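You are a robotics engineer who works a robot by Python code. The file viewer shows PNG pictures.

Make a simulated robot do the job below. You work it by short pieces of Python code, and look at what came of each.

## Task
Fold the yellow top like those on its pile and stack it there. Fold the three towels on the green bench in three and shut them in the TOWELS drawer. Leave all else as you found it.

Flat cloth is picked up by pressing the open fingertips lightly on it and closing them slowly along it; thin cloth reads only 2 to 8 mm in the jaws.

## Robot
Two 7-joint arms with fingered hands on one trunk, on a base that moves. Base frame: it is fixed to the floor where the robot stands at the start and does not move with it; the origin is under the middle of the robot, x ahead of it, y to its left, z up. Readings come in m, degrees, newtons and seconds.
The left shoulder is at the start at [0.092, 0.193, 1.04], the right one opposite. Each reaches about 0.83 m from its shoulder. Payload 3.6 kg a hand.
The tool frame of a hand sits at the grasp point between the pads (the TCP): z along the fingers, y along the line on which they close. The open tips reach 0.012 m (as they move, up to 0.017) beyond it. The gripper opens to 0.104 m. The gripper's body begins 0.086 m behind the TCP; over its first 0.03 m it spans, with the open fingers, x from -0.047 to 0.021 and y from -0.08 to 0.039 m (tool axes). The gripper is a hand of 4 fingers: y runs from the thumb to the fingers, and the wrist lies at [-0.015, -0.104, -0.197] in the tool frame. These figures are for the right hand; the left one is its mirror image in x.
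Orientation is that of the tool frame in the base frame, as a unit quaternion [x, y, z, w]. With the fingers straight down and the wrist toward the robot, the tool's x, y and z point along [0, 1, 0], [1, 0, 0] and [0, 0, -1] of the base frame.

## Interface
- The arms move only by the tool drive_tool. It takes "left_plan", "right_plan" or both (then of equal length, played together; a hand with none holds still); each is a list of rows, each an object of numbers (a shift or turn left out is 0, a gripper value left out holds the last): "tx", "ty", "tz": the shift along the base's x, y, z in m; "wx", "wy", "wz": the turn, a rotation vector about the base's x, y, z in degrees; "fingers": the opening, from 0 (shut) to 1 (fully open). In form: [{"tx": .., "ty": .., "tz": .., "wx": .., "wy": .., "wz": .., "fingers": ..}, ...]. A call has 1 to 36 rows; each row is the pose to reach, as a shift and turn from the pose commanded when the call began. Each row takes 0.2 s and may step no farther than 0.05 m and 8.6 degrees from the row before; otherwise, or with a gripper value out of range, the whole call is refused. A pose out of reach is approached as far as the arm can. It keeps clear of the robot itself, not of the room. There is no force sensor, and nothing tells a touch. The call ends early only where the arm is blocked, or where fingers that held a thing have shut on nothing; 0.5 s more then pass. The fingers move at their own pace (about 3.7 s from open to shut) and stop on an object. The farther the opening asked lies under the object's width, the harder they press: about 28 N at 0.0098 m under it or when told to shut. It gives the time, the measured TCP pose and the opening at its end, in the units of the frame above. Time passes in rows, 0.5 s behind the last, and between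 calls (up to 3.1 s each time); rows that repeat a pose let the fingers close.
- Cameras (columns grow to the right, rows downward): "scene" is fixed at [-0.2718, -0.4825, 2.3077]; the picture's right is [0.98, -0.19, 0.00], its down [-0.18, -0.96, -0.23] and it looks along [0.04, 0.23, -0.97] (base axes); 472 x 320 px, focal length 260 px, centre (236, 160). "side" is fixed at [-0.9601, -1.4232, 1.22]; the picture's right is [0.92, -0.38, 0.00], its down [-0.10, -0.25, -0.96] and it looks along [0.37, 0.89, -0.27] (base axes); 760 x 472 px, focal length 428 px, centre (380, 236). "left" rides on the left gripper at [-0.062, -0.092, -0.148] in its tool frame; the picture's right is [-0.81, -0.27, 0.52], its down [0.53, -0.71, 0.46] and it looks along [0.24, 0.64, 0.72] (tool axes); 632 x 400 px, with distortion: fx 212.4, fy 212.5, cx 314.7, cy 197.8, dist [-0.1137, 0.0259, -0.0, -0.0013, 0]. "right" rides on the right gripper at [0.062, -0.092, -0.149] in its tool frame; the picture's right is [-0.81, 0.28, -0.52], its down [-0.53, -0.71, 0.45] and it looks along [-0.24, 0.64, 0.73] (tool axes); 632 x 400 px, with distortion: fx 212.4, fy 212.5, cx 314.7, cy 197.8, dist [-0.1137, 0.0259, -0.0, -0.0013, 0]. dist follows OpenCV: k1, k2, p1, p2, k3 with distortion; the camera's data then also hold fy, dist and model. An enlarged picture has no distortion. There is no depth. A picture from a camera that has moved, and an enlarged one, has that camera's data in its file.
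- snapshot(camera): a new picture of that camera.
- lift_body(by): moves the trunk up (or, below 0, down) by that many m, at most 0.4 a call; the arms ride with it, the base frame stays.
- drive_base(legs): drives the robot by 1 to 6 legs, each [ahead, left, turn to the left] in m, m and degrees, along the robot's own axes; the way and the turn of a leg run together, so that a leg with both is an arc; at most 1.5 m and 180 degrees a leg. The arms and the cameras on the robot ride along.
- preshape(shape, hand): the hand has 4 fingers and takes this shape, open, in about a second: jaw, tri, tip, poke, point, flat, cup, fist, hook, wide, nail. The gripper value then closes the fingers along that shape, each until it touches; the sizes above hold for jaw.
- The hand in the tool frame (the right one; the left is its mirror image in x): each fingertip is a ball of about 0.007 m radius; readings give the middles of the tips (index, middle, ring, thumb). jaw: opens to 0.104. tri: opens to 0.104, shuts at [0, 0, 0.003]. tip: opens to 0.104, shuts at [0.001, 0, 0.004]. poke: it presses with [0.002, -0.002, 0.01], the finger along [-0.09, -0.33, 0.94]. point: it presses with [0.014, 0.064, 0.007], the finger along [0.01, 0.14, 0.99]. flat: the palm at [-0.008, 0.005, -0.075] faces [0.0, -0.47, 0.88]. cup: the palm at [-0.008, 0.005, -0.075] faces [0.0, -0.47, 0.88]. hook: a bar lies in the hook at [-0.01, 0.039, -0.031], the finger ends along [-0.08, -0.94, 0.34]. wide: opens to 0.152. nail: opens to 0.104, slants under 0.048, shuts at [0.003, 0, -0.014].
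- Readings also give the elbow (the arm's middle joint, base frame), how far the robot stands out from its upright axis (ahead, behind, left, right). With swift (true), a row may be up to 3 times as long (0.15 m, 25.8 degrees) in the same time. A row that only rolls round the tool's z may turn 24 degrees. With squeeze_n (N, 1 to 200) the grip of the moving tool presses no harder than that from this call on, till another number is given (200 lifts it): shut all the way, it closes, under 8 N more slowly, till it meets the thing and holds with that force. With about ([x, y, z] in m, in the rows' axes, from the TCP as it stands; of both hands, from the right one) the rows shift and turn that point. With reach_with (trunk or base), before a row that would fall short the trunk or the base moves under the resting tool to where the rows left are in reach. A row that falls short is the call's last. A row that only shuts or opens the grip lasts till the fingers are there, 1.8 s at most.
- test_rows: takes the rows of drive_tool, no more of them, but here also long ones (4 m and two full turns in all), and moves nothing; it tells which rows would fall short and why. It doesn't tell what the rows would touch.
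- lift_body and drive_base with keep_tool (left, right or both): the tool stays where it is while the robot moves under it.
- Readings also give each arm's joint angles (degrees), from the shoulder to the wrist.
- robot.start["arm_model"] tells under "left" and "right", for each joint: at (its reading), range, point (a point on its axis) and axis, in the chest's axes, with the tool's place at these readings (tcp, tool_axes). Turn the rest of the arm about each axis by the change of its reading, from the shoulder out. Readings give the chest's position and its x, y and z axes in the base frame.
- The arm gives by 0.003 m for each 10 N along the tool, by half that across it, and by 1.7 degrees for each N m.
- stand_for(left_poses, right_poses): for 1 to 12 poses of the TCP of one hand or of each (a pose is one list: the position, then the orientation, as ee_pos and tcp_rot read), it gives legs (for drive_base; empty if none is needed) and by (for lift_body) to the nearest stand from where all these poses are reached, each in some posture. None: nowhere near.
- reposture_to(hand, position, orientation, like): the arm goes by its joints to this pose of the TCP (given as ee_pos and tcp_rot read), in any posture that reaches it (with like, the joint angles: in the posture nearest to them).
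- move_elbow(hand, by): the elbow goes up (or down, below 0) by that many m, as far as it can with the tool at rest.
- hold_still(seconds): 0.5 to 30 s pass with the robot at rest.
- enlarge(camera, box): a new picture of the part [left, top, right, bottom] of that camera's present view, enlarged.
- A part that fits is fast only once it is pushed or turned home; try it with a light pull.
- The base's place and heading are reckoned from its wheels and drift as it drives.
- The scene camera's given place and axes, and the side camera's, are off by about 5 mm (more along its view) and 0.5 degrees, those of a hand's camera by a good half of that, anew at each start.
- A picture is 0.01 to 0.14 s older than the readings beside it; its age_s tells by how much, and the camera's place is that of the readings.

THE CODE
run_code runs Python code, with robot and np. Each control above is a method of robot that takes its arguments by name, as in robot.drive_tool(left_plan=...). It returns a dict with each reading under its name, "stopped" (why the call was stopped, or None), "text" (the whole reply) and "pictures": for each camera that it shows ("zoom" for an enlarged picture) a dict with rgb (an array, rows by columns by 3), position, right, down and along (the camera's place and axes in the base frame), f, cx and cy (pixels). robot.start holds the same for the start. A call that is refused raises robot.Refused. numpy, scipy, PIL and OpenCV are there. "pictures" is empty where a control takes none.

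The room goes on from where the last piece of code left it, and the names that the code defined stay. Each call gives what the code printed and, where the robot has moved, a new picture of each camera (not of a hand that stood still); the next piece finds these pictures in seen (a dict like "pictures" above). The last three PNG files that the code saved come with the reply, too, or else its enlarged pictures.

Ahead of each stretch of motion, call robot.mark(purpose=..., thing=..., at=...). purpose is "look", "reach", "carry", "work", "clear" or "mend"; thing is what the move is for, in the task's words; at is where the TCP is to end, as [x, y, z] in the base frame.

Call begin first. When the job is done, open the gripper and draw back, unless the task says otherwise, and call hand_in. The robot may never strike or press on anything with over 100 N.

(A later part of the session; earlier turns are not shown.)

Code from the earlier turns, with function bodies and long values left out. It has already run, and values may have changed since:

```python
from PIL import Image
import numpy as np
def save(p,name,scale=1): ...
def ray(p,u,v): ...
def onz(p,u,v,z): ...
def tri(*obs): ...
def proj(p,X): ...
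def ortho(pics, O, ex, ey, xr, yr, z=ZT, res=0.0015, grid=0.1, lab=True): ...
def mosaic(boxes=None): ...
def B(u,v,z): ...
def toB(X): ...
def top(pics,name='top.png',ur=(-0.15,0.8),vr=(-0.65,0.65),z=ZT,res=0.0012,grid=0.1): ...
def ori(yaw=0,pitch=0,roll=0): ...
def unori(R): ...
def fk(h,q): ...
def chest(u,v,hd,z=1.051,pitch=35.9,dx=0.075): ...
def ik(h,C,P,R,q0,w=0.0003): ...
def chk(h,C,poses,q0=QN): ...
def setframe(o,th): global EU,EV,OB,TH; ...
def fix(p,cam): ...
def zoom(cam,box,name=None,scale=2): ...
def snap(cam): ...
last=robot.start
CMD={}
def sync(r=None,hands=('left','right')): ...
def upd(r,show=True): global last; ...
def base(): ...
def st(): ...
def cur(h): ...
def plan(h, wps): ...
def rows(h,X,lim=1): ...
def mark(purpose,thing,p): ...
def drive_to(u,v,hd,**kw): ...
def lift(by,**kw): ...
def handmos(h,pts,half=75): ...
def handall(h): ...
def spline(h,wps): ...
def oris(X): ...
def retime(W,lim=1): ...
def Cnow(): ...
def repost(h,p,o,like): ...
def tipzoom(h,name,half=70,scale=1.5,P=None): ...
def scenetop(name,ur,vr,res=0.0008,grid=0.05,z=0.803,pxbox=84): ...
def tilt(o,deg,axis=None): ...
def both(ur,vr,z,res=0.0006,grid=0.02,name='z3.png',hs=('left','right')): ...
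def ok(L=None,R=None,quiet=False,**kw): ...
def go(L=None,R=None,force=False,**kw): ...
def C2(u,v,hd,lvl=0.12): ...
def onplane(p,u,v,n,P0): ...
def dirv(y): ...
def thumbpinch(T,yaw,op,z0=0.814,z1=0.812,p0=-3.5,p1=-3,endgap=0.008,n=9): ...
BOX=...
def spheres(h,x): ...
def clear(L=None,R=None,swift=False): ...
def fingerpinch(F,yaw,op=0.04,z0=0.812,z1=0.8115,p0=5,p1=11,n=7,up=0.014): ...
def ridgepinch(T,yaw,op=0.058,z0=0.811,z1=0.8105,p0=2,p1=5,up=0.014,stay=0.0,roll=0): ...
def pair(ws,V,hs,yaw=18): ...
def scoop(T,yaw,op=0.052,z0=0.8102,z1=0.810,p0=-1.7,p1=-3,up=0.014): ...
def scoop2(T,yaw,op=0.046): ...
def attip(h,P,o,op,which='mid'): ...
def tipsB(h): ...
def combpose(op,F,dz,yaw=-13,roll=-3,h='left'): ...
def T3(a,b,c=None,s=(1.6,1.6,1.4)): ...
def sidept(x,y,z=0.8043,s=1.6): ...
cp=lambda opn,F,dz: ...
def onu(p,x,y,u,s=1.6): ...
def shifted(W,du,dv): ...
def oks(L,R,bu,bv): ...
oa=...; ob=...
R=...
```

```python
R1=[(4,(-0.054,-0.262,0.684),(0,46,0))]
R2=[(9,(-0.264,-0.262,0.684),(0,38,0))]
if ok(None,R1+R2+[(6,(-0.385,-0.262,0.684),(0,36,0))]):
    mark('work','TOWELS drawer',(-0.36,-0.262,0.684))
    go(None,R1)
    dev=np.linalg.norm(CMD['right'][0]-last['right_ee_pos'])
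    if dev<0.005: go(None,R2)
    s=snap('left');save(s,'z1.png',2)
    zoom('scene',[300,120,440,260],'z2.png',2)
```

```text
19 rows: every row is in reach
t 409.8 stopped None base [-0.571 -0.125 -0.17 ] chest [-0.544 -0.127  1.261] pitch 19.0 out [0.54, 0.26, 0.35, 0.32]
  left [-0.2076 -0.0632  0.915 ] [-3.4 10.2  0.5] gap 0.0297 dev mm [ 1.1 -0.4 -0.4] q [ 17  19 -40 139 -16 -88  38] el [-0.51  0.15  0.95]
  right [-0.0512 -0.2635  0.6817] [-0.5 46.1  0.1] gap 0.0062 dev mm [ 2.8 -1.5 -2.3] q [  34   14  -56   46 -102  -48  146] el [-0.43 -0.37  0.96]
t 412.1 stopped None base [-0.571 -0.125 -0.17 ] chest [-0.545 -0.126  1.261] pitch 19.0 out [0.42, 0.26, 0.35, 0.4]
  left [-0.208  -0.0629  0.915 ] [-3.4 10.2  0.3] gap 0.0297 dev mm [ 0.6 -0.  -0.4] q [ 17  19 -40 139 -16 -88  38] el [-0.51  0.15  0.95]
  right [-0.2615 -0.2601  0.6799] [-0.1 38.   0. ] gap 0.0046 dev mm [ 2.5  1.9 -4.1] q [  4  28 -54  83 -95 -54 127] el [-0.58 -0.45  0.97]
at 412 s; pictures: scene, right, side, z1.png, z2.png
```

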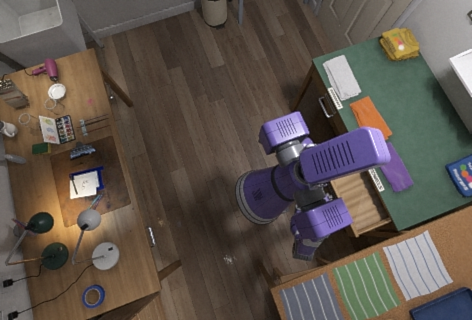

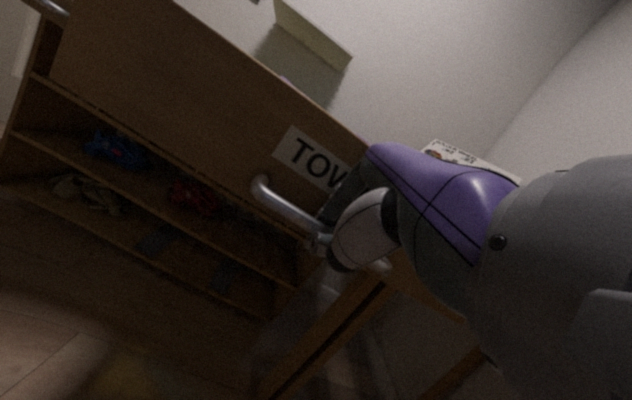

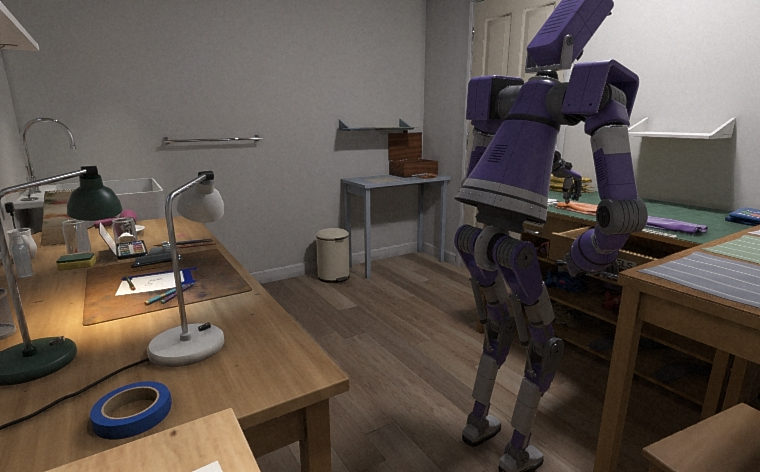

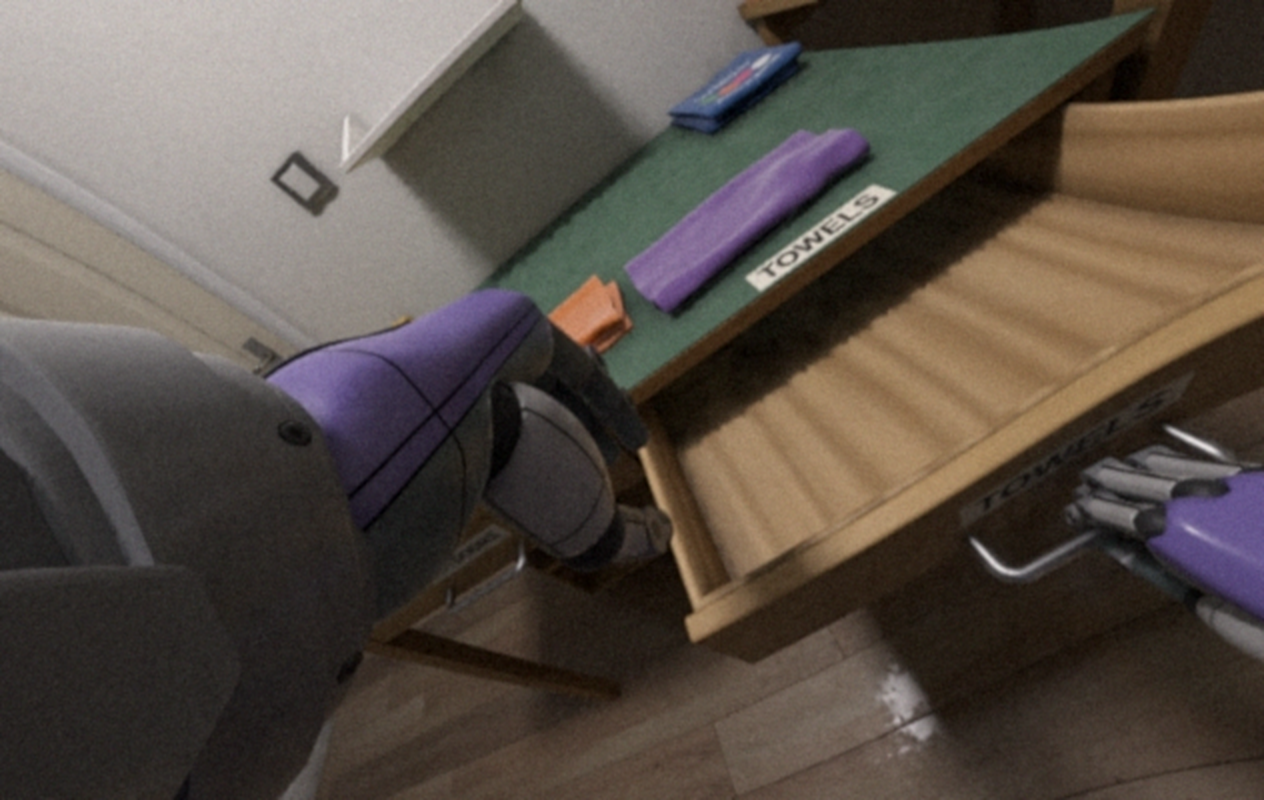

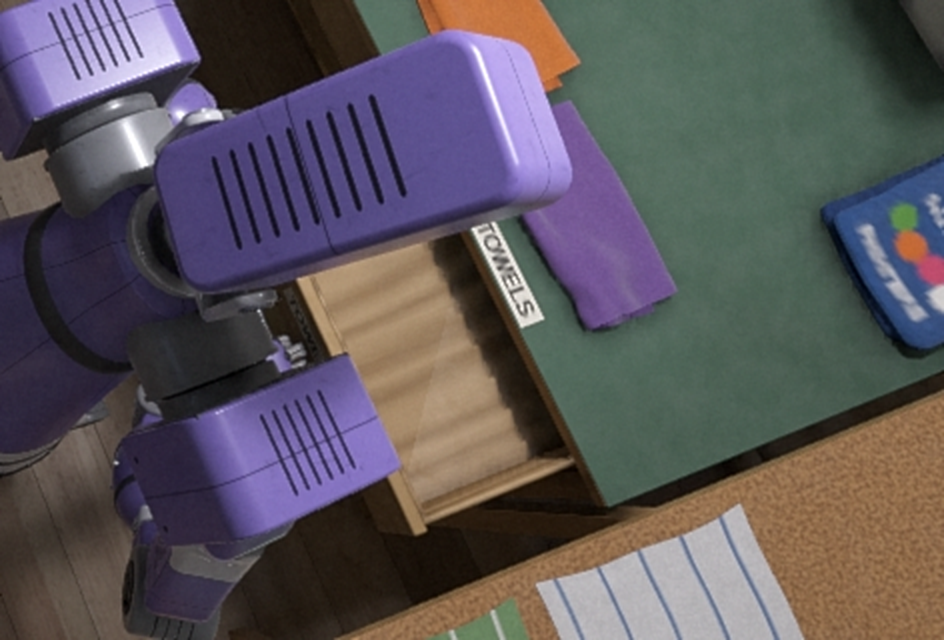

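```python
def bright(z,name,g=0.5,k=1.3,s=1.6):
    a=np.clip((z['rgb']/255.)**g*k,0,1);im=Image.fromarray((a*255).astype(np.uint8));im.resize((int(im.width*s),int(im.height*s)),Image.BICUBIC).save(name)
oa=zoom('left',[320,30,600,260]);bright(oa,'z1.png',0.5,1.1,1.8)
ob=zoom('right',[150,200,450,400]);bright(ob,'z2.png',0.5,1.5,1.8)
so=zoom('side',[540,210,760,360]);bright(so,'z3.png',0.5,1.2,1.6)
```

```text
at 412 s; pictures: z1.png, z2.png, z3.png
```

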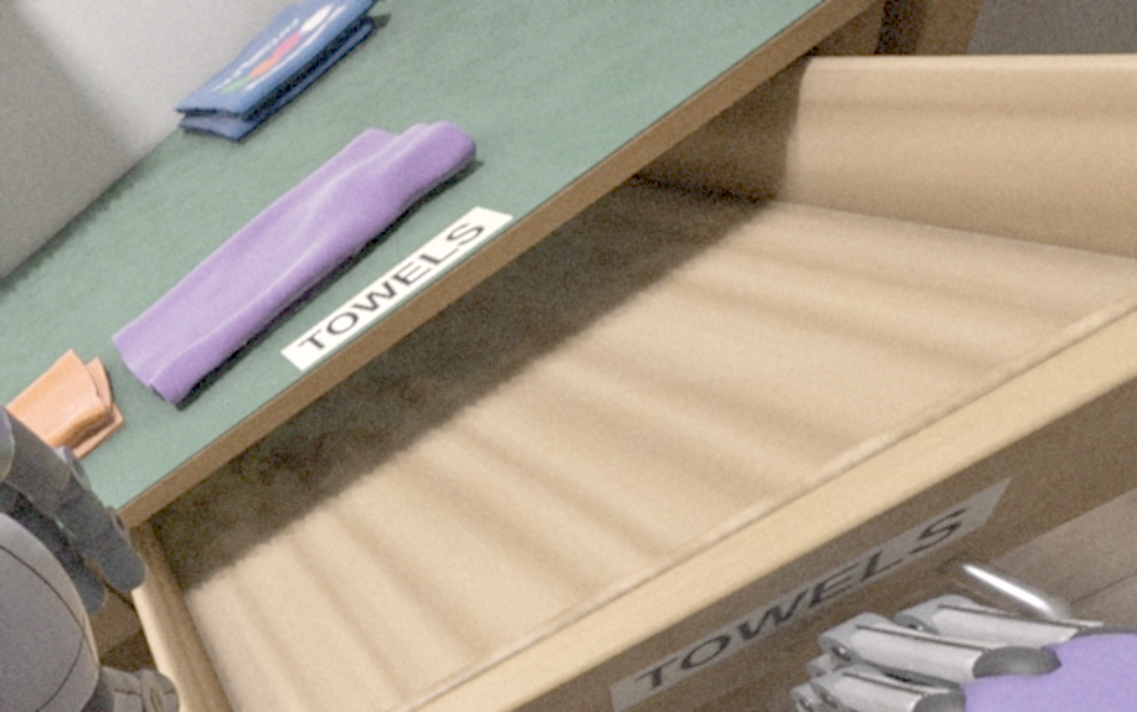

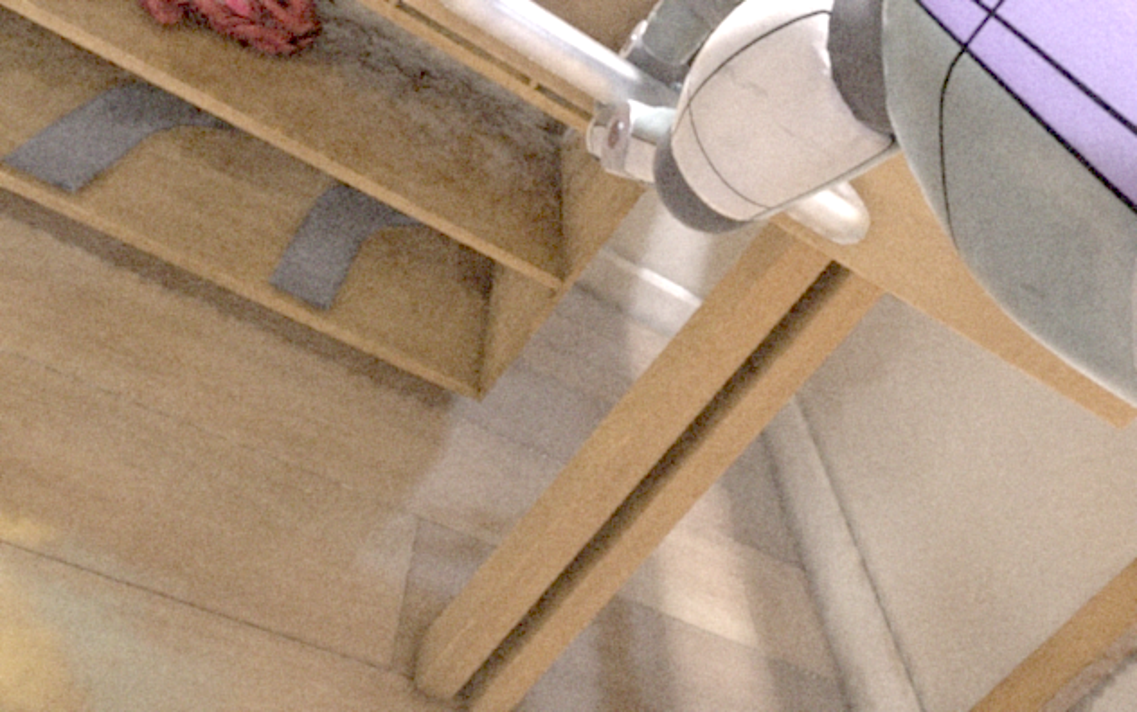

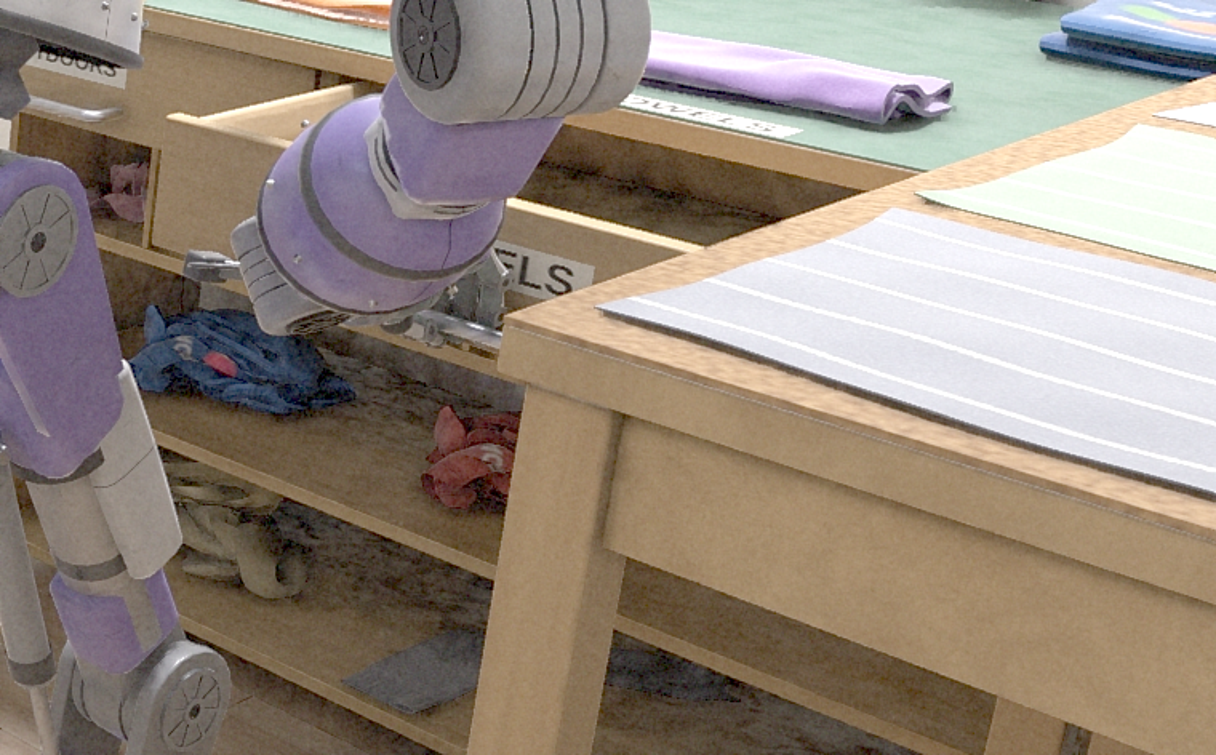

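```python
def onv(p,x,y,v,s=1.6):
    o,d=ray(p,x/s,y/s);o2=toB(o);d2=toB(o+d)-o2;return (o2+d2*(v-o2[1])/d2[1]).round(4)
def onzz(p,x,y,z,s=1.6): return toB(onz(p,x/s,y/s,z)).round(4)
for z in(0.755,0.765,0.772):
    print(z,'right wall top',onzz(oa,830,66,z,1.8),onzz(oa,1130,68,z,1.8),'front top outer',onzz(oa,1130,365,z,1.8),onzz(oa,560,705,z,1.8),'inner',onzz(oa,1130,292,z,1.8),onzz(oa,420,695,z,1.8),'back',onzz(so,620,190,z),onzz(so,770,218,z))
for v in(-0.505,-0.515): print('floor',onv(oa,640,180,v,1.8),onv(oa,780,200,v,1.8),onv(oa,1130,260,v,1.8))
for z in (0.672,0.682): print('left floor',onzz(oa,185,592,z,1.8),onzz(oa,230,708,z,1.8))
print('label',onzz(oa,612,686,0.745,1.8))
so=zoom('side',[630,222,700,262]);bright(so,'z3.png',0.5,1.6,1.6)
```

```text
0.755 right wall top [-0.002  -0.5317  0.755 ] [-0.1163 -0.5285  0.755 ] front top outer [-0.2201 -0.3859  0.755 ] [-0.2293 -0.1689  0.755 ] inner [-0.1987 -0.4153  0.755 ] [-0.1981 -0.1267  0.755 ] back [-0.0696 -0.2753  0.755 ] [-0.0486 -0.3658  0.755 ]
0.765 right wall top [-0.0133 -0.5174  0.765 ] [-0.1236 -0.5143  0.765 ] front top outer [-0.2239 -0.3766  0.765 ] [-0.2328 -0.1672  0.765 ] inner [-0.2032 -0.405   0.765 ] [-0.2027 -0.1264  0.765 ] back [-0.104  -0.2916  0.765 ] [-0.0835 -0.3801  0.765 ]
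0.772 right wall top [-0.0213 -0.5074  0.772 ] [-0.1288 -0.5044  0.772 ] front top outer [-0.2265 -0.3702  0.772 ] [-0.2352 -0.166   0.772 ] inner [-0.2064 -0.3978  0.772 ] [-0.2058 -0.1262  0.772 ] back [-0.1282 -0.303   0.772 ] [-0.1079 -0.3901  0.772 ]
floor [ 0.0932 -0.505   0.6876] [-0.0069 -0.505   0.6884] [-0.1544 -0.505   0.6845]
floor [ 0.1041 -0.515   0.6783] [ 0.0015 -0.515   0.6792] [-0.1499 -0.515   0.6752]
left floor [ 0.0137 -0.0233  0.672 ] [-0.1029 -0.0179  0.672 ]
left floor [ 0.0045 -0.0258  0.682 ] [-0.1089 -0.0206  0.682 ]
label [-0.2288 -0.1909  0.745 ]
at 412 s; pictures: z3.png
```

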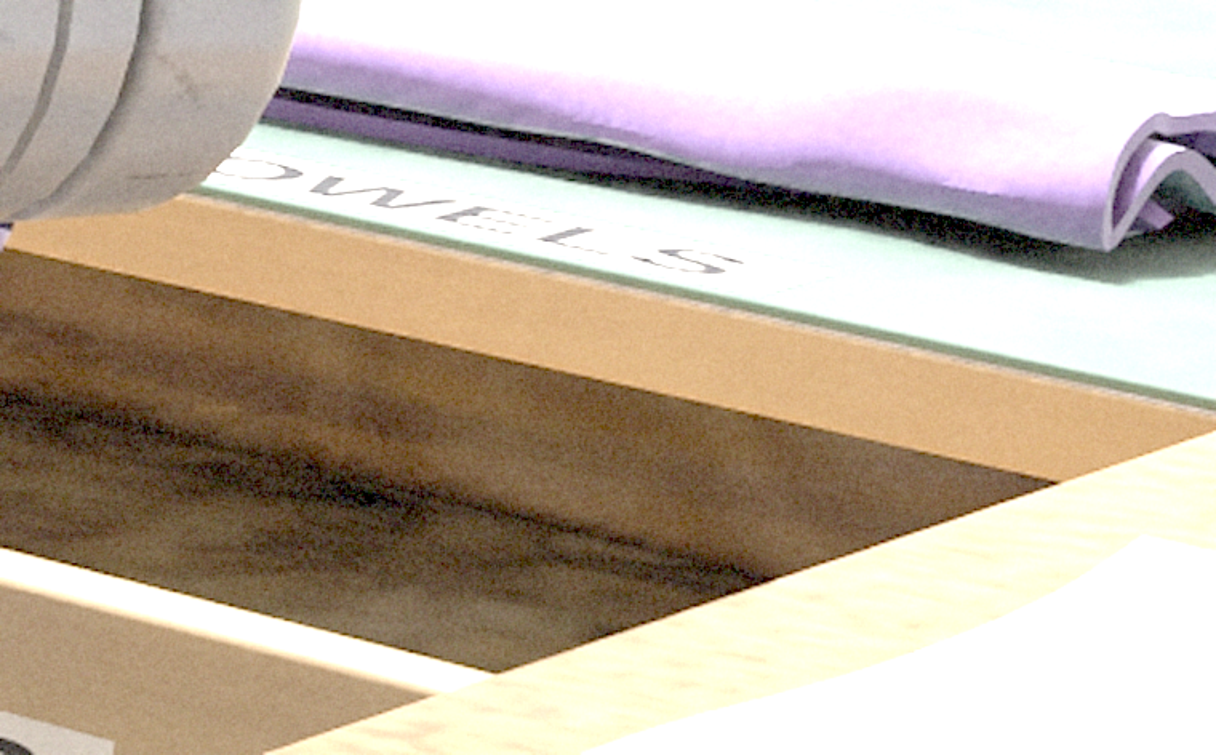

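```python
for z in (0.676,0.682): print(onzz(so,0,395,z),onzz(so,400,497,z),onzz(so,750,575,z))
print('front top',onzz(so,0,580,0.772),onzz(so,420,690,0.772))
```

```text
[ 0.2318 -0.0817  0.676 ] [ 0.2271 -0.181   0.676 ] [ 0.2326 -0.2568  0.676 ]
[ 0.2108 -0.0921  0.682 ] [ 0.2061 -0.1904  0.682 ] [ 0.2116 -0.2654  0.682 ]
front top [-0.2301 -0.3179  0.772 ] [-0.2302 -0.3953  0.772 ]
at 412 s; pictures: none, as the robot has not moved
```

```python
for n,u in((7,-0.314),(2,-0.333),(2,-0.352),(2,-0.371)):
    go(None,[(n,(u,-0.261,0.682),(0,37,0))],show=False)
    p=toB(np.array(last['right_ee_pos']));print(u,p.round(4),last['right_finger_gap'])
    if p[0]-u>0.0048: break
st()
s=snap('left');save(s,'z1.png',2)
```

```text
-0.314 [-0.3103 -0.2599  0.6793] 0.0038
-0.333 [-0.3298 -0.2598  0.6794] 0.0035
-0.352 [-0.3485 -0.2597  0.6794] 0.0035
-0.371 [-0.3674 -0.2595  0.6794] 0.0035
t 416.0 stopped None base [-0.571 -0.125 -0.17 ] chest [-0.545 -0.126  1.261] pitch 19.0 out [0.42, 0.26, 0.35, 0.41]
  left [-0.208  -0.0628  0.915 ] [-3.4 10.2  0.3] gap 0.0297 dev mm [ 0.6  0.1 -0.4] q [ 17  19 -40 139 -16 -88  38] el [-0.51  0.15  0.95]
  right [-0.3674 -0.2595  0.6794] [ 0.3 37.1 -0.1] gap 0.0035 dev mm [ 3.6  1.5 -2.6] q [  -6   30  -58   84 -102  -64  131] el [-0.63 -0.45  0.99]
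at 416 s; pictures: scene, right, side, z1.png
```

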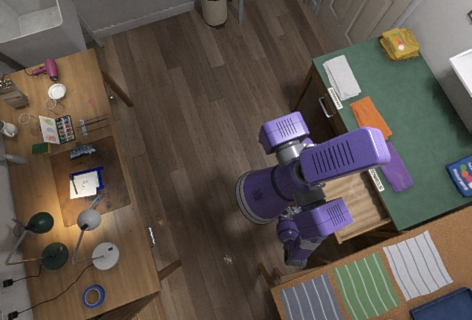

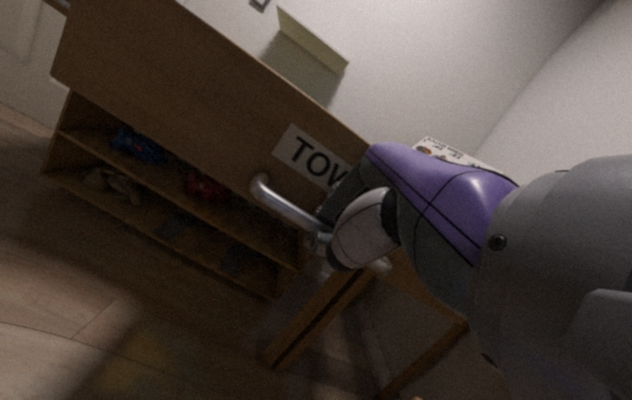

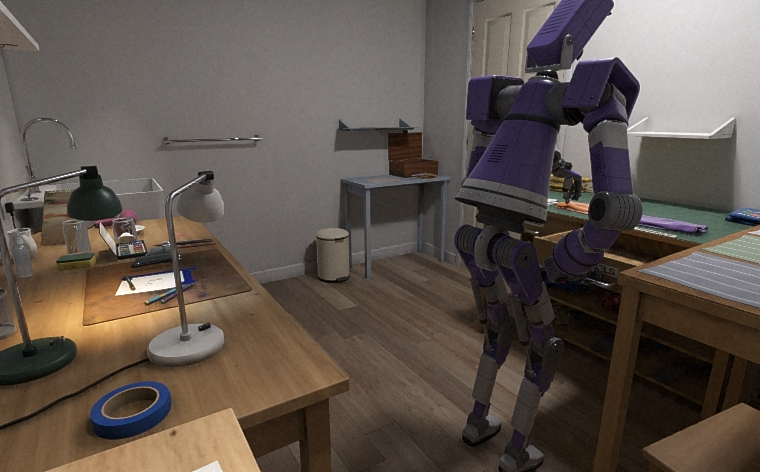

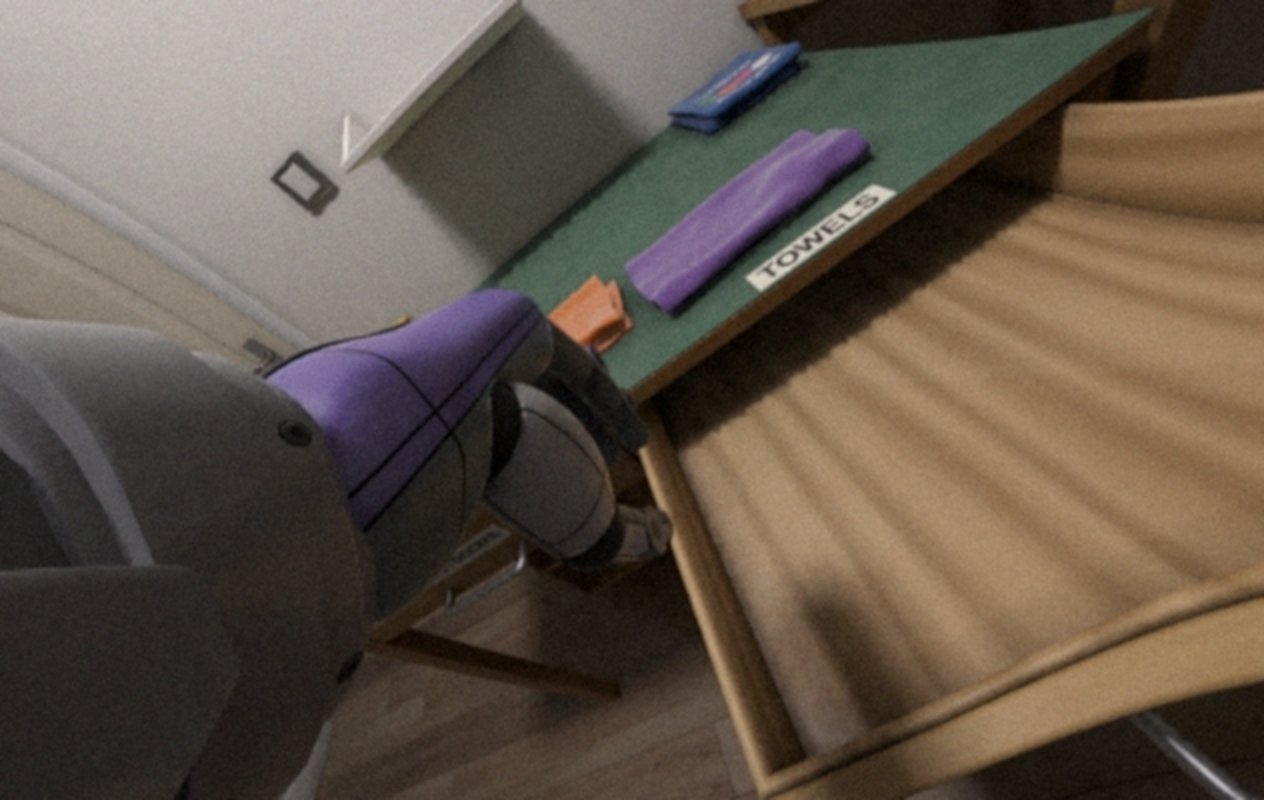

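```python
BOX['bench']=((-0.007,0.7),(-0.58,0.59),(0.777,0.801))
BOX['dfront']=((-0.336,-0.309),(-0.532,-0.008),(0.665,0.772));BOX['dleft']=((-0.31,0),(-0.024,-0.010),(0.67,0.765));BOX['dright']=((-0.31,0),(-0.526,-0.511),(0.67,0.765));BOX['dfloor']=((-0.31,0.1),(-0.52,-0.01),(0.66,0.679))
def fs(n,F,s,t,v,yaw=0,op=None):
    r=np.radians(t);y=np.array([np.cos(r),np.sin(r)]);z=np.array([np.sin(r),-np.cos(r)]);o=s-0.015
    p=np.array(F)-y*(o/2+0.007)-z*0.004
    return (n,(float(p[0]),v,float(p[1])),tilt((yaw,0,0),t),o if op is None else op)
def ft(n,F,T,v,yaw=0,op=None):
    d=np.array(F)-np.array(T);return fs(n,F,np.linalg.norm(d),np.degrees(np.arctan2(d[1],d[0])),v,yaw,op)
def dragw(F0,v0,v1=None,E=-0.007,zf=0.815,s=0.075,yaw=0):
    v1=v0 if v1 is None else v1;Fe=E+0.009;Fm=E+0.059;vm=v0+(v1-v0)*(F0-Fm)/(F0-Fe)
    return [fs(3,(F0,zf),s,2,v0,yaw),fs(5,(Fm,zf),s,2,vm,yaw),fs(5,(Fe,zf),s,29,v1,yaw)]
def pinchw(v,E=-0.007,zf=0.815,yaw=0):
    return [ft(7,(E+0.009,zf),(E-0.019,0.782),v,yaw),ft(3,(E+0.008,0.821),(E-0.011,0.80),v,yaw),ft(4,(E+0.004,0.825),(E-0.008,0.813),v,yaw,0.0),(2,)]
vl,vr=-0.138,-0.336
R=[(5,(-0.370,-0.260,0.681),(0,37,0),0.028),(3,(-0.376,-0.265,0.735),(0,33,0),0.036),(3,(-0.355,-0.29,0.835),(0,22,0),0.046),(5,(-0.13,-0.33,0.895),(0,10,0),0.06),fs(5,(0.118,0.872),0.075,3,vr)]+dragw(0.118,vr)
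L=[(8,),(8,(-0.10,-0.125,0.905),(0,8,0),0.055),fs(5,(0.103,0.872),0.075,3,vl)]+dragw(0.103,vl)
ok(L,R);clear(L,R)
Lp=L+pinchw(vl);Rp=R+pinchw(vr);ok(Lp,Rp);clear(Lp,Rp)
```

```text
35 rows: right hand would fall short: row 10 (row 10: the arm would meet the robot's body; short by 0.037 m and 4.0 degrees; another posture of the arm reaches the last pose; with reach_with the robot looks for a place from which the rows are in reach)
clearance {('left', 'bench'): (0.039, 34), ('right', 'bench'): (0.039, 34), ('right', 'dfront'): (0.007, 2), 'hands': (0.02, 34)}
51 rows: every row is in reach
clearance {('left', 'bench'): (0.038, 33), ('left', 'dfront'): (0.047, 41), ('right', 'bench'): (0.038, 33), ('right', 'dfront'): (0.007, 2), 'hands': (0.02, 50)}
at 416 s; pictures: scene, side
```

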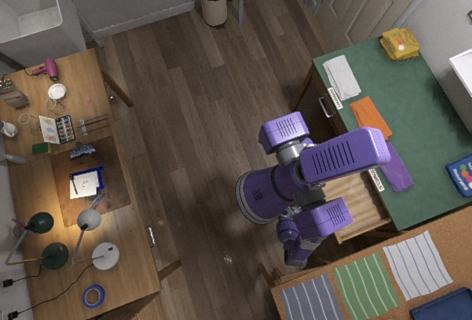

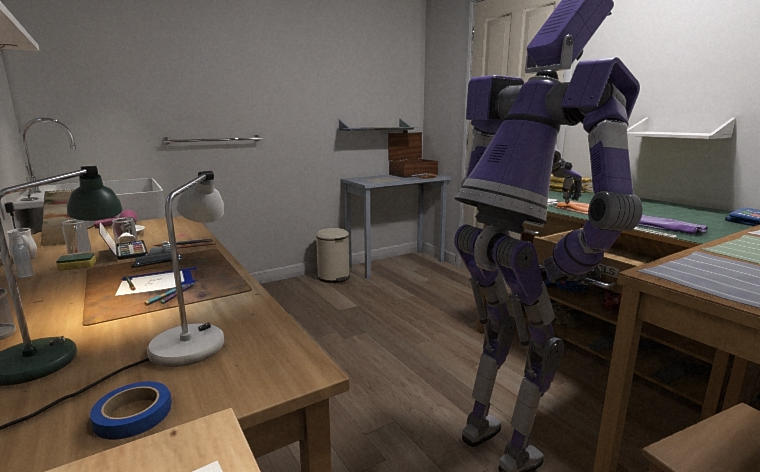

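```python
R=[(5,(-0.370,-0.260,0.681),(0,37,0),0.028),(3,(-0.376,-0.278,0.73),(3,34,0),0.036),(3,(-0.357,-0.32,0.825),(10,24,0),0.046),(6,(-0.13,-0.34,0.895),(3,10,0),0.06),fs(5,(0.118,0.872),0.075,3,vr)]+dragw(0.118,vr)
L=[(9,),(8,(-0.10,-0.125,0.905),(0,8,0),0.055),fs(5,(0.103,0.872),0.075,3,vl)]+dragw(0.103,vl)
ok(L,R);clear(L,R)
q=np.array(last['right_joint angles'])
X=retime({'right':R})['right']
chk('right',Cnow(),[tuple(np.round(x[:6],3)) for x in X[4:20:2]],q)
```

```text
36 rows: every row is in reach
clearance {('left', 'bench'): (0.039, 35), ('right', 'bench'): (0.039, 35), ('right', 'dfront'): (0.007, 2), 'hands': (0.02, 35)}
right (np.float64(-0.37), np.float64(-0.26), np.float64(0.681), np.float64(0.0), np.float64(37.0), np.float64(-0.0)) err 0.000 0.0 [  -7   30  -58   85 -102  -64  131] elbow [-0.64 -0.45  0.99]
right (np.float64(-0.374), np.float64(-0.269), np.float64(0.705), np.float64(1.419), np.float64(35.641), np.float64(0.0)) err 0.000 0.0 [ -9  36 -57  94 -99 -62 126] elbow [-0.64 -0.48  1.01]
right (np.float64(-0.374), np.float64(-0.288), np.float64(0.754), np.float64(4.899), np.float64(31.947), np.float64(0.0)) err 0.000 0.0 [-14  47 -55 111 -91 -58 118] elbow [-0.64 -0.53  1.05]
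right (np.float64(-0.359), np.float64(-0.318), np.float64(0.821), np.float64(9.916), np.float64(24.647), np.float64(0.0)) err 0.000 0.0 [-15  66 -52 131 -72 -56 107] elbow [-0.6  -0.59  1.12]
right (np.float64(-0.316), np.float64(-0.329), np.float64(0.855), np.float64(8.851), np.float64(19.305), np.float64(0.0)) err 0.000 0.0 [ -7  73 -49 141 -49 -56  96] elbow [-0.56 -0.61  1.14]
right (np.float64(-0.234), np.float64(-0.337), np.float64(0.882), np.float64(5.975), np.float64(14.579), np.float64(0.0)) err 0.000 0.0 [ 13  71 -45 141 -15 -57  80] elbow [-0.52 -0.61  1.13]
right (np.float64(-0.144), np.float64(-0.34), np.float64(0.895), np.float64(3.297), np.float64(10.595), np.float64(0.0)) err 0.000 0.0 [ 34  62 -45 129  10 -61  63] elbow [-0.47 -0.58  1.1 ]
right (np.float64(-0.054), np.float64(-0.339), np.float64(0.893), np.float64(1.758), np.float64(7.337), np.float64(0.0)) err 0.000 0.0 [ 49  50 -47 111  22 -62  51] elbow [-0.4  -0.55  1.08]
at 416 s; pictures: scene, side
```

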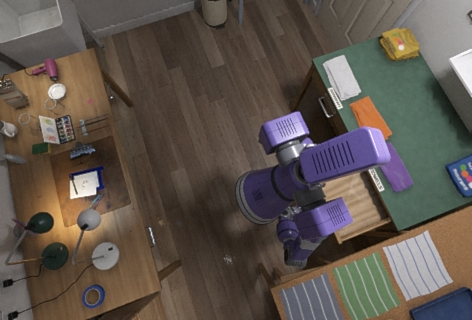

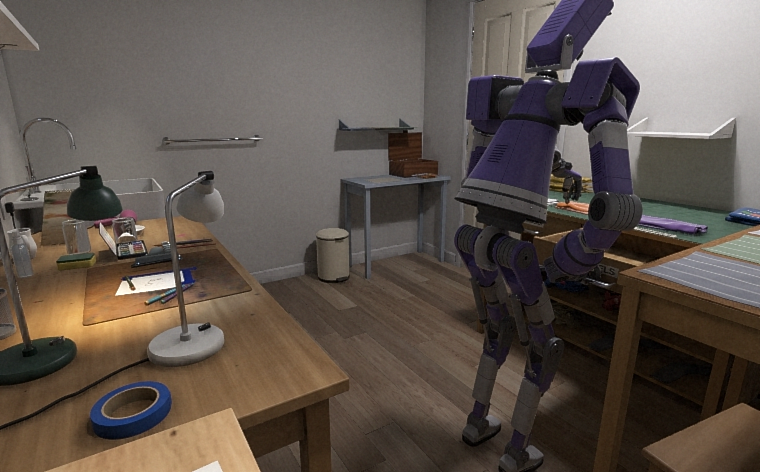

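```python
R=[(5,(-0.370,-0.260,0.681),(0,37,0),0.028),(3,(-0.377,-0.278,0.73),(3,34,0),0.031),(3,(-0.359,-0.32,0.825),(10,24,0),0.036),(6,(-0.13,-0.34,0.895),(3,10,0),0.056),fs(5,(0.118,0.872),0.075,3,vr)]
L=[(9,),(8,(-0.10,-0.125,0.905),(0,8,0),0.055),fs(5,(0.103,0.872),0.075,3,vl)]
mark('reach','purple towel',R[-1][1])
go(L,R)
P=both((-0.06,0.24),(-0.42,-0.06),0.82,0.0005,name='z3.png')
so=zoom('side',[610,195,740,260],'z1.png',1.6)
```

```text
t 422.1 stopped None base [-0.571 -0.125 -0.17 ] chest [-0.546 -0.127  1.261] pitch 19.0 out [0.72, 0.26, 0.26, 0.4]
  left [ 0.0651 -0.1384  0.8738] [0.1 2.8 0.1] gap 0.0586 dev mm [-0.8 -0.4 -0.3] q [ 64  -2 -39  61   1 -66  39] el [-0.29  0.03  1.05]
  right [ 0.0805 -0.3359  0.8748] [-0.   2.9  0.1] gap 0.0583 dev mm [-0.3  0.1  0.7] q [ 66  29 -47  68  31 -56  30] el [-0.3  -0.45  1.08]
at 422 s; pictures: scene, right, left, side, z3.png, z1.png
```

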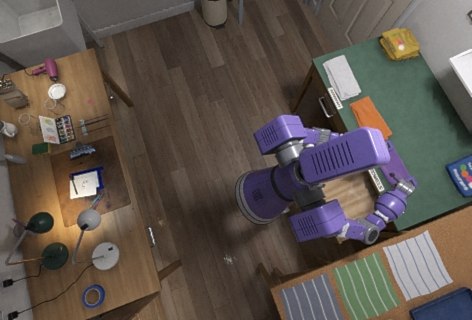

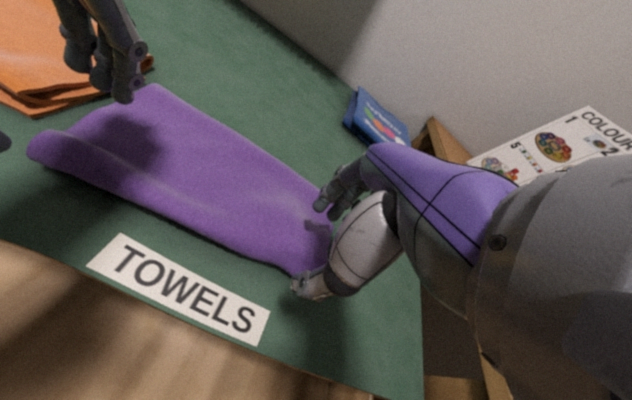

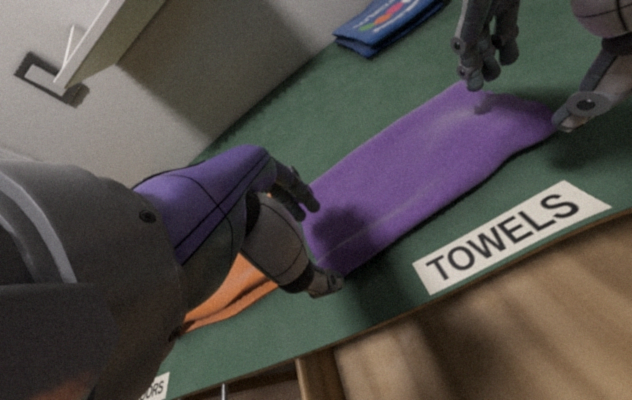

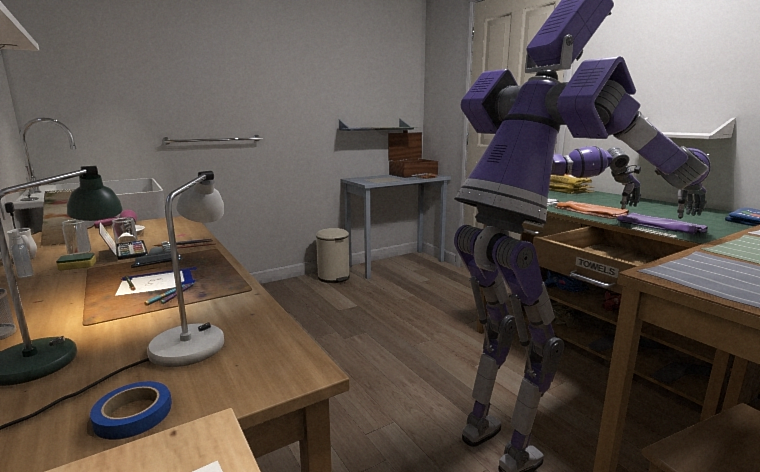

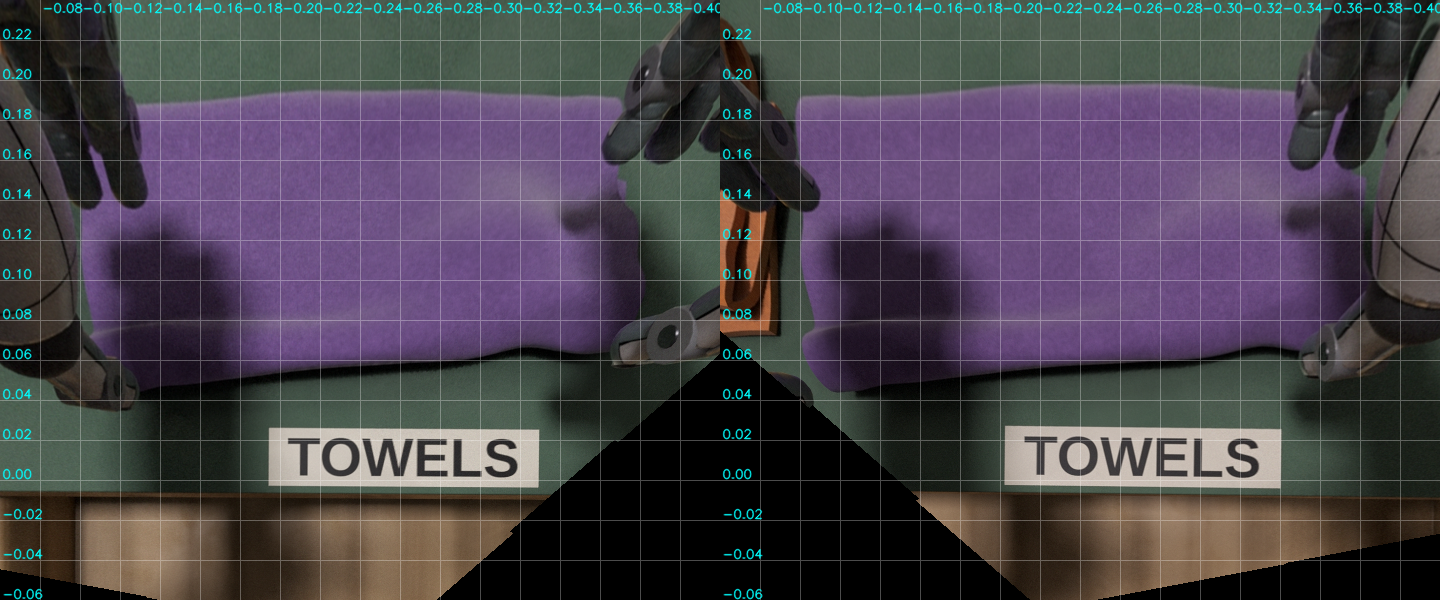

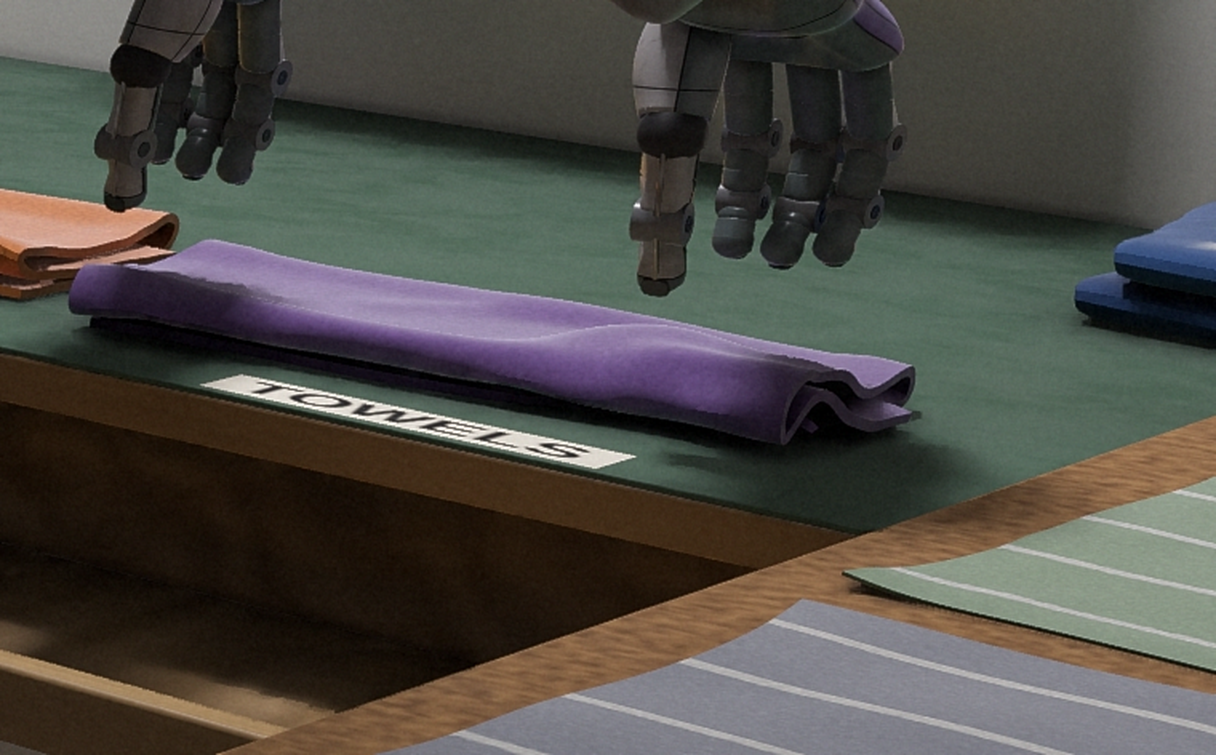

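```python
L=dragw(0.103,vl);R=dragw(0.118,vr,zf=0.8175)
mark('reach','purple towel',R[-1][1])
go(L,R)
a=tipzoom('left',None,80);b=tipzoom('right',None,80)
Image.fromarray(np.hstack([a['rgb'],b['rgb']])).save('z2.png')
so=zoom('side',[600,195,730,265]);bright(so,'z1.png',0.7,1.2)
for h in('left','right'): print(h,np.round(tipsB(h),4))
```

```text
t 425.2 stopped None base [-0.571 -0.125 -0.17 ] chest [-0.546 -0.126  1.261] pitch 18.9 out [0.59, 0.26, 0.3, 0.43]
  left [-0.0319 -0.1386  0.8018] [-0.1 29.  -0.2] gap 0.0597 dev mm [ 0.4 -0.6  1.2] q [ 40  11 -58  82 -40 -55  78] el [-0.4   0.1   0.97]
  right [-0.032  -0.3357  0.8062] [-0.1 29.2  0.3] gap 0.0608 dev mm [0.3 0.3 3.1] q [ 26  34 -33  94 -25 -33  66] el [-0.47 -0.48  0.99]
left [[ 0.0023 -0.1447  0.8163]
 [ 0.0017 -0.1275  0.8165]
 [ 0.0007 -0.1107  0.82  ]
 [-0.0627 -0.1383  0.7807]]
right [[ 0.0044 -0.3299  0.8202]
 [ 0.0026 -0.3466  0.8202]
 [ 0.0004 -0.3643  0.8242]
 [-0.0641 -0.3356  0.7855]]
at 426 s; pictures: scene, right, left, side, z2.png, z1.png
```

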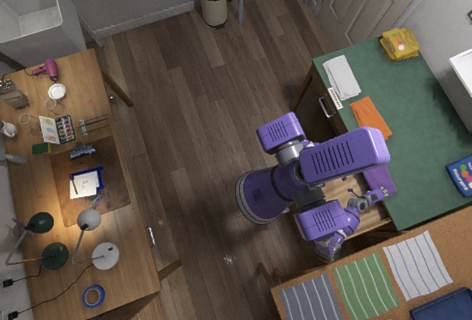

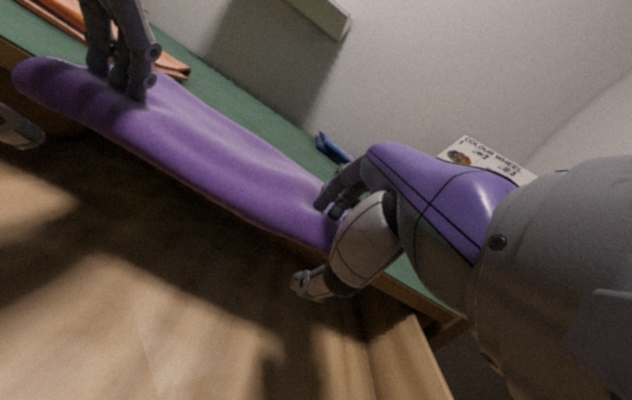

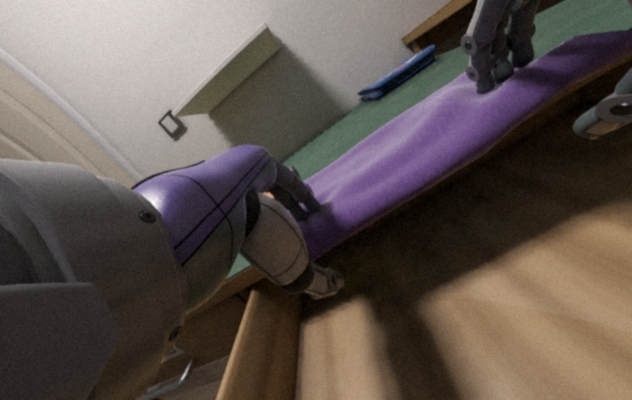

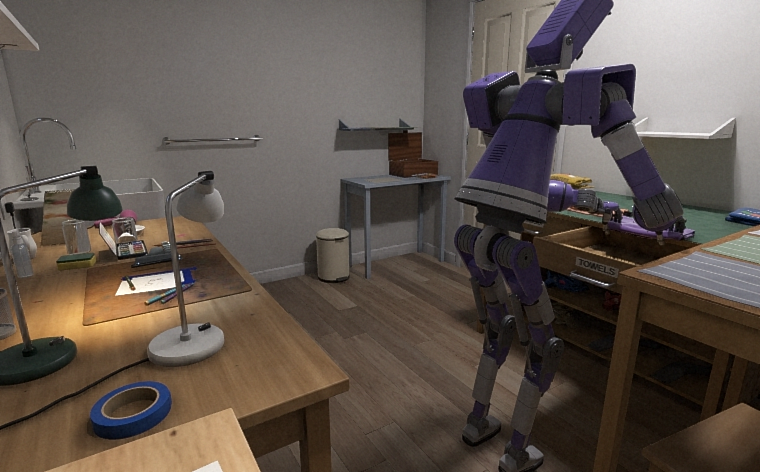

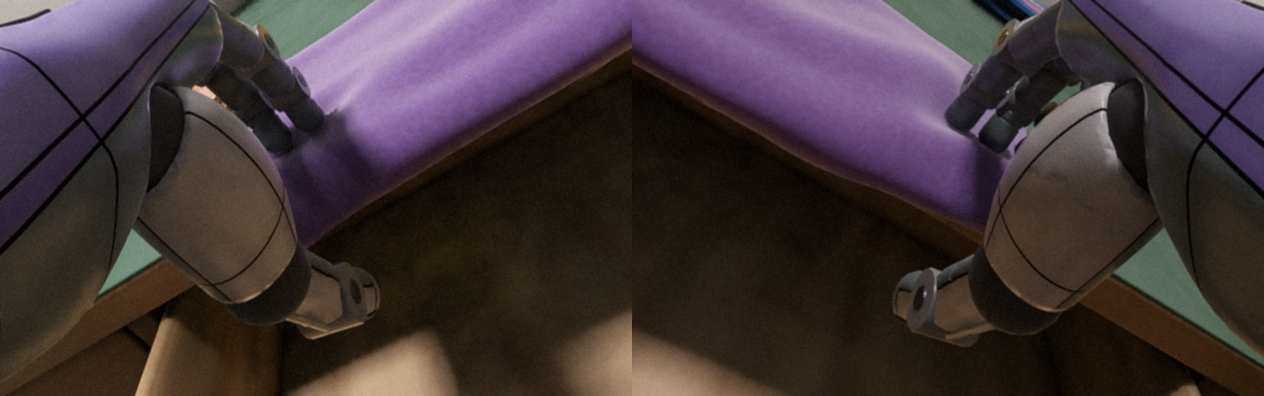

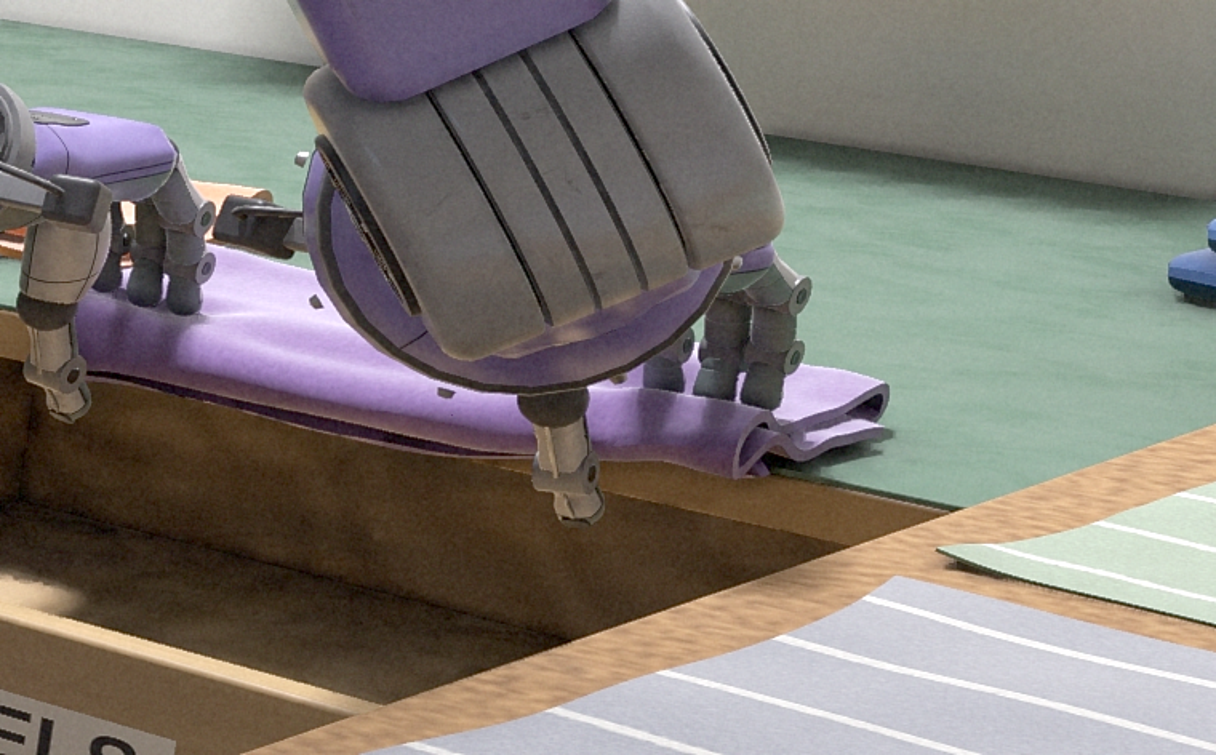

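```python
def pinchw(v,E=-0.007,zf=0.815,yaw=0,zt=0.779):
    return [ft(7,(E+0.009,zf),(E-0.021,zt),v,yaw),ft(4,(E+0.008,zf+0.006),(E-0.011,0.80),v,yaw),ft(4,(E+0.004,zf+0.010),(E-0.008,zf-0.002),v,yaw,0.0),(2,)]
L=pinchw(vl,zf=0.8158);R=pinchw(vr,zf=0.8195)
clear(L,R)
go(L,R,squeeze_n=20)
a=tipzoom('left',None,80);b=tipzoom('right',None,80)
Image.fromarray(np.hstack([a['rgb'],b['rgb']])).save('z2.png')
so=zoom('side',[600,195,730,265]);bright(so,'z1.png',0.7,1.2)
for h in('left','right'): print(h,np.round(tipsB(h),4))
```

```text
clearance {('left', 'bench'): (0.038, 6), ('left', 'dfront'): (0.042, 6), ('right', 'bench'): (0.04, 6), ('right', 'dfront'): (0.035, 6), 'hands': (0.02, 0)}
t 429.7 stopped None base [-0.571 -0.125 -0.17 ] chest [-0.545 -0.127  1.26 ] pitch 19.0 out [0.59, 0.26, 0.29, 0.36]
  left [-0.0113 -0.1382  0.8228] [-0.2 45.  -0.1] gap 0.0081 dev mm [ 0.2 -0.2 -0.2] q [ 39   9 -59  76 -66 -52  97] el [-0.4   0.09  0.97]
  right [-0.0113 -0.3358  0.8267] [-0.4 45.   0.5] gap 0.013 dev mm [0.2 0.2 0. ] q [ 19  20 -18  88 -69 -16  90] el [-0.5  -0.42  0.96]
left [[ 0.0007 -0.1437  0.8295]
 [ 0.0006 -0.1273  0.8285]
 [-0.0055 -0.1107  0.8273]
 [-0.0157 -0.1387  0.8172]]
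right [[-0.0002 -0.3282  0.8332]
 [ 0.0012 -0.3473  0.8338]
 [-0.0036 -0.3628  0.8323]
 [-0.0162 -0.335   0.8201]]
at 430 s; pictures: scene, right, left, side, z2.png, z1.png
```

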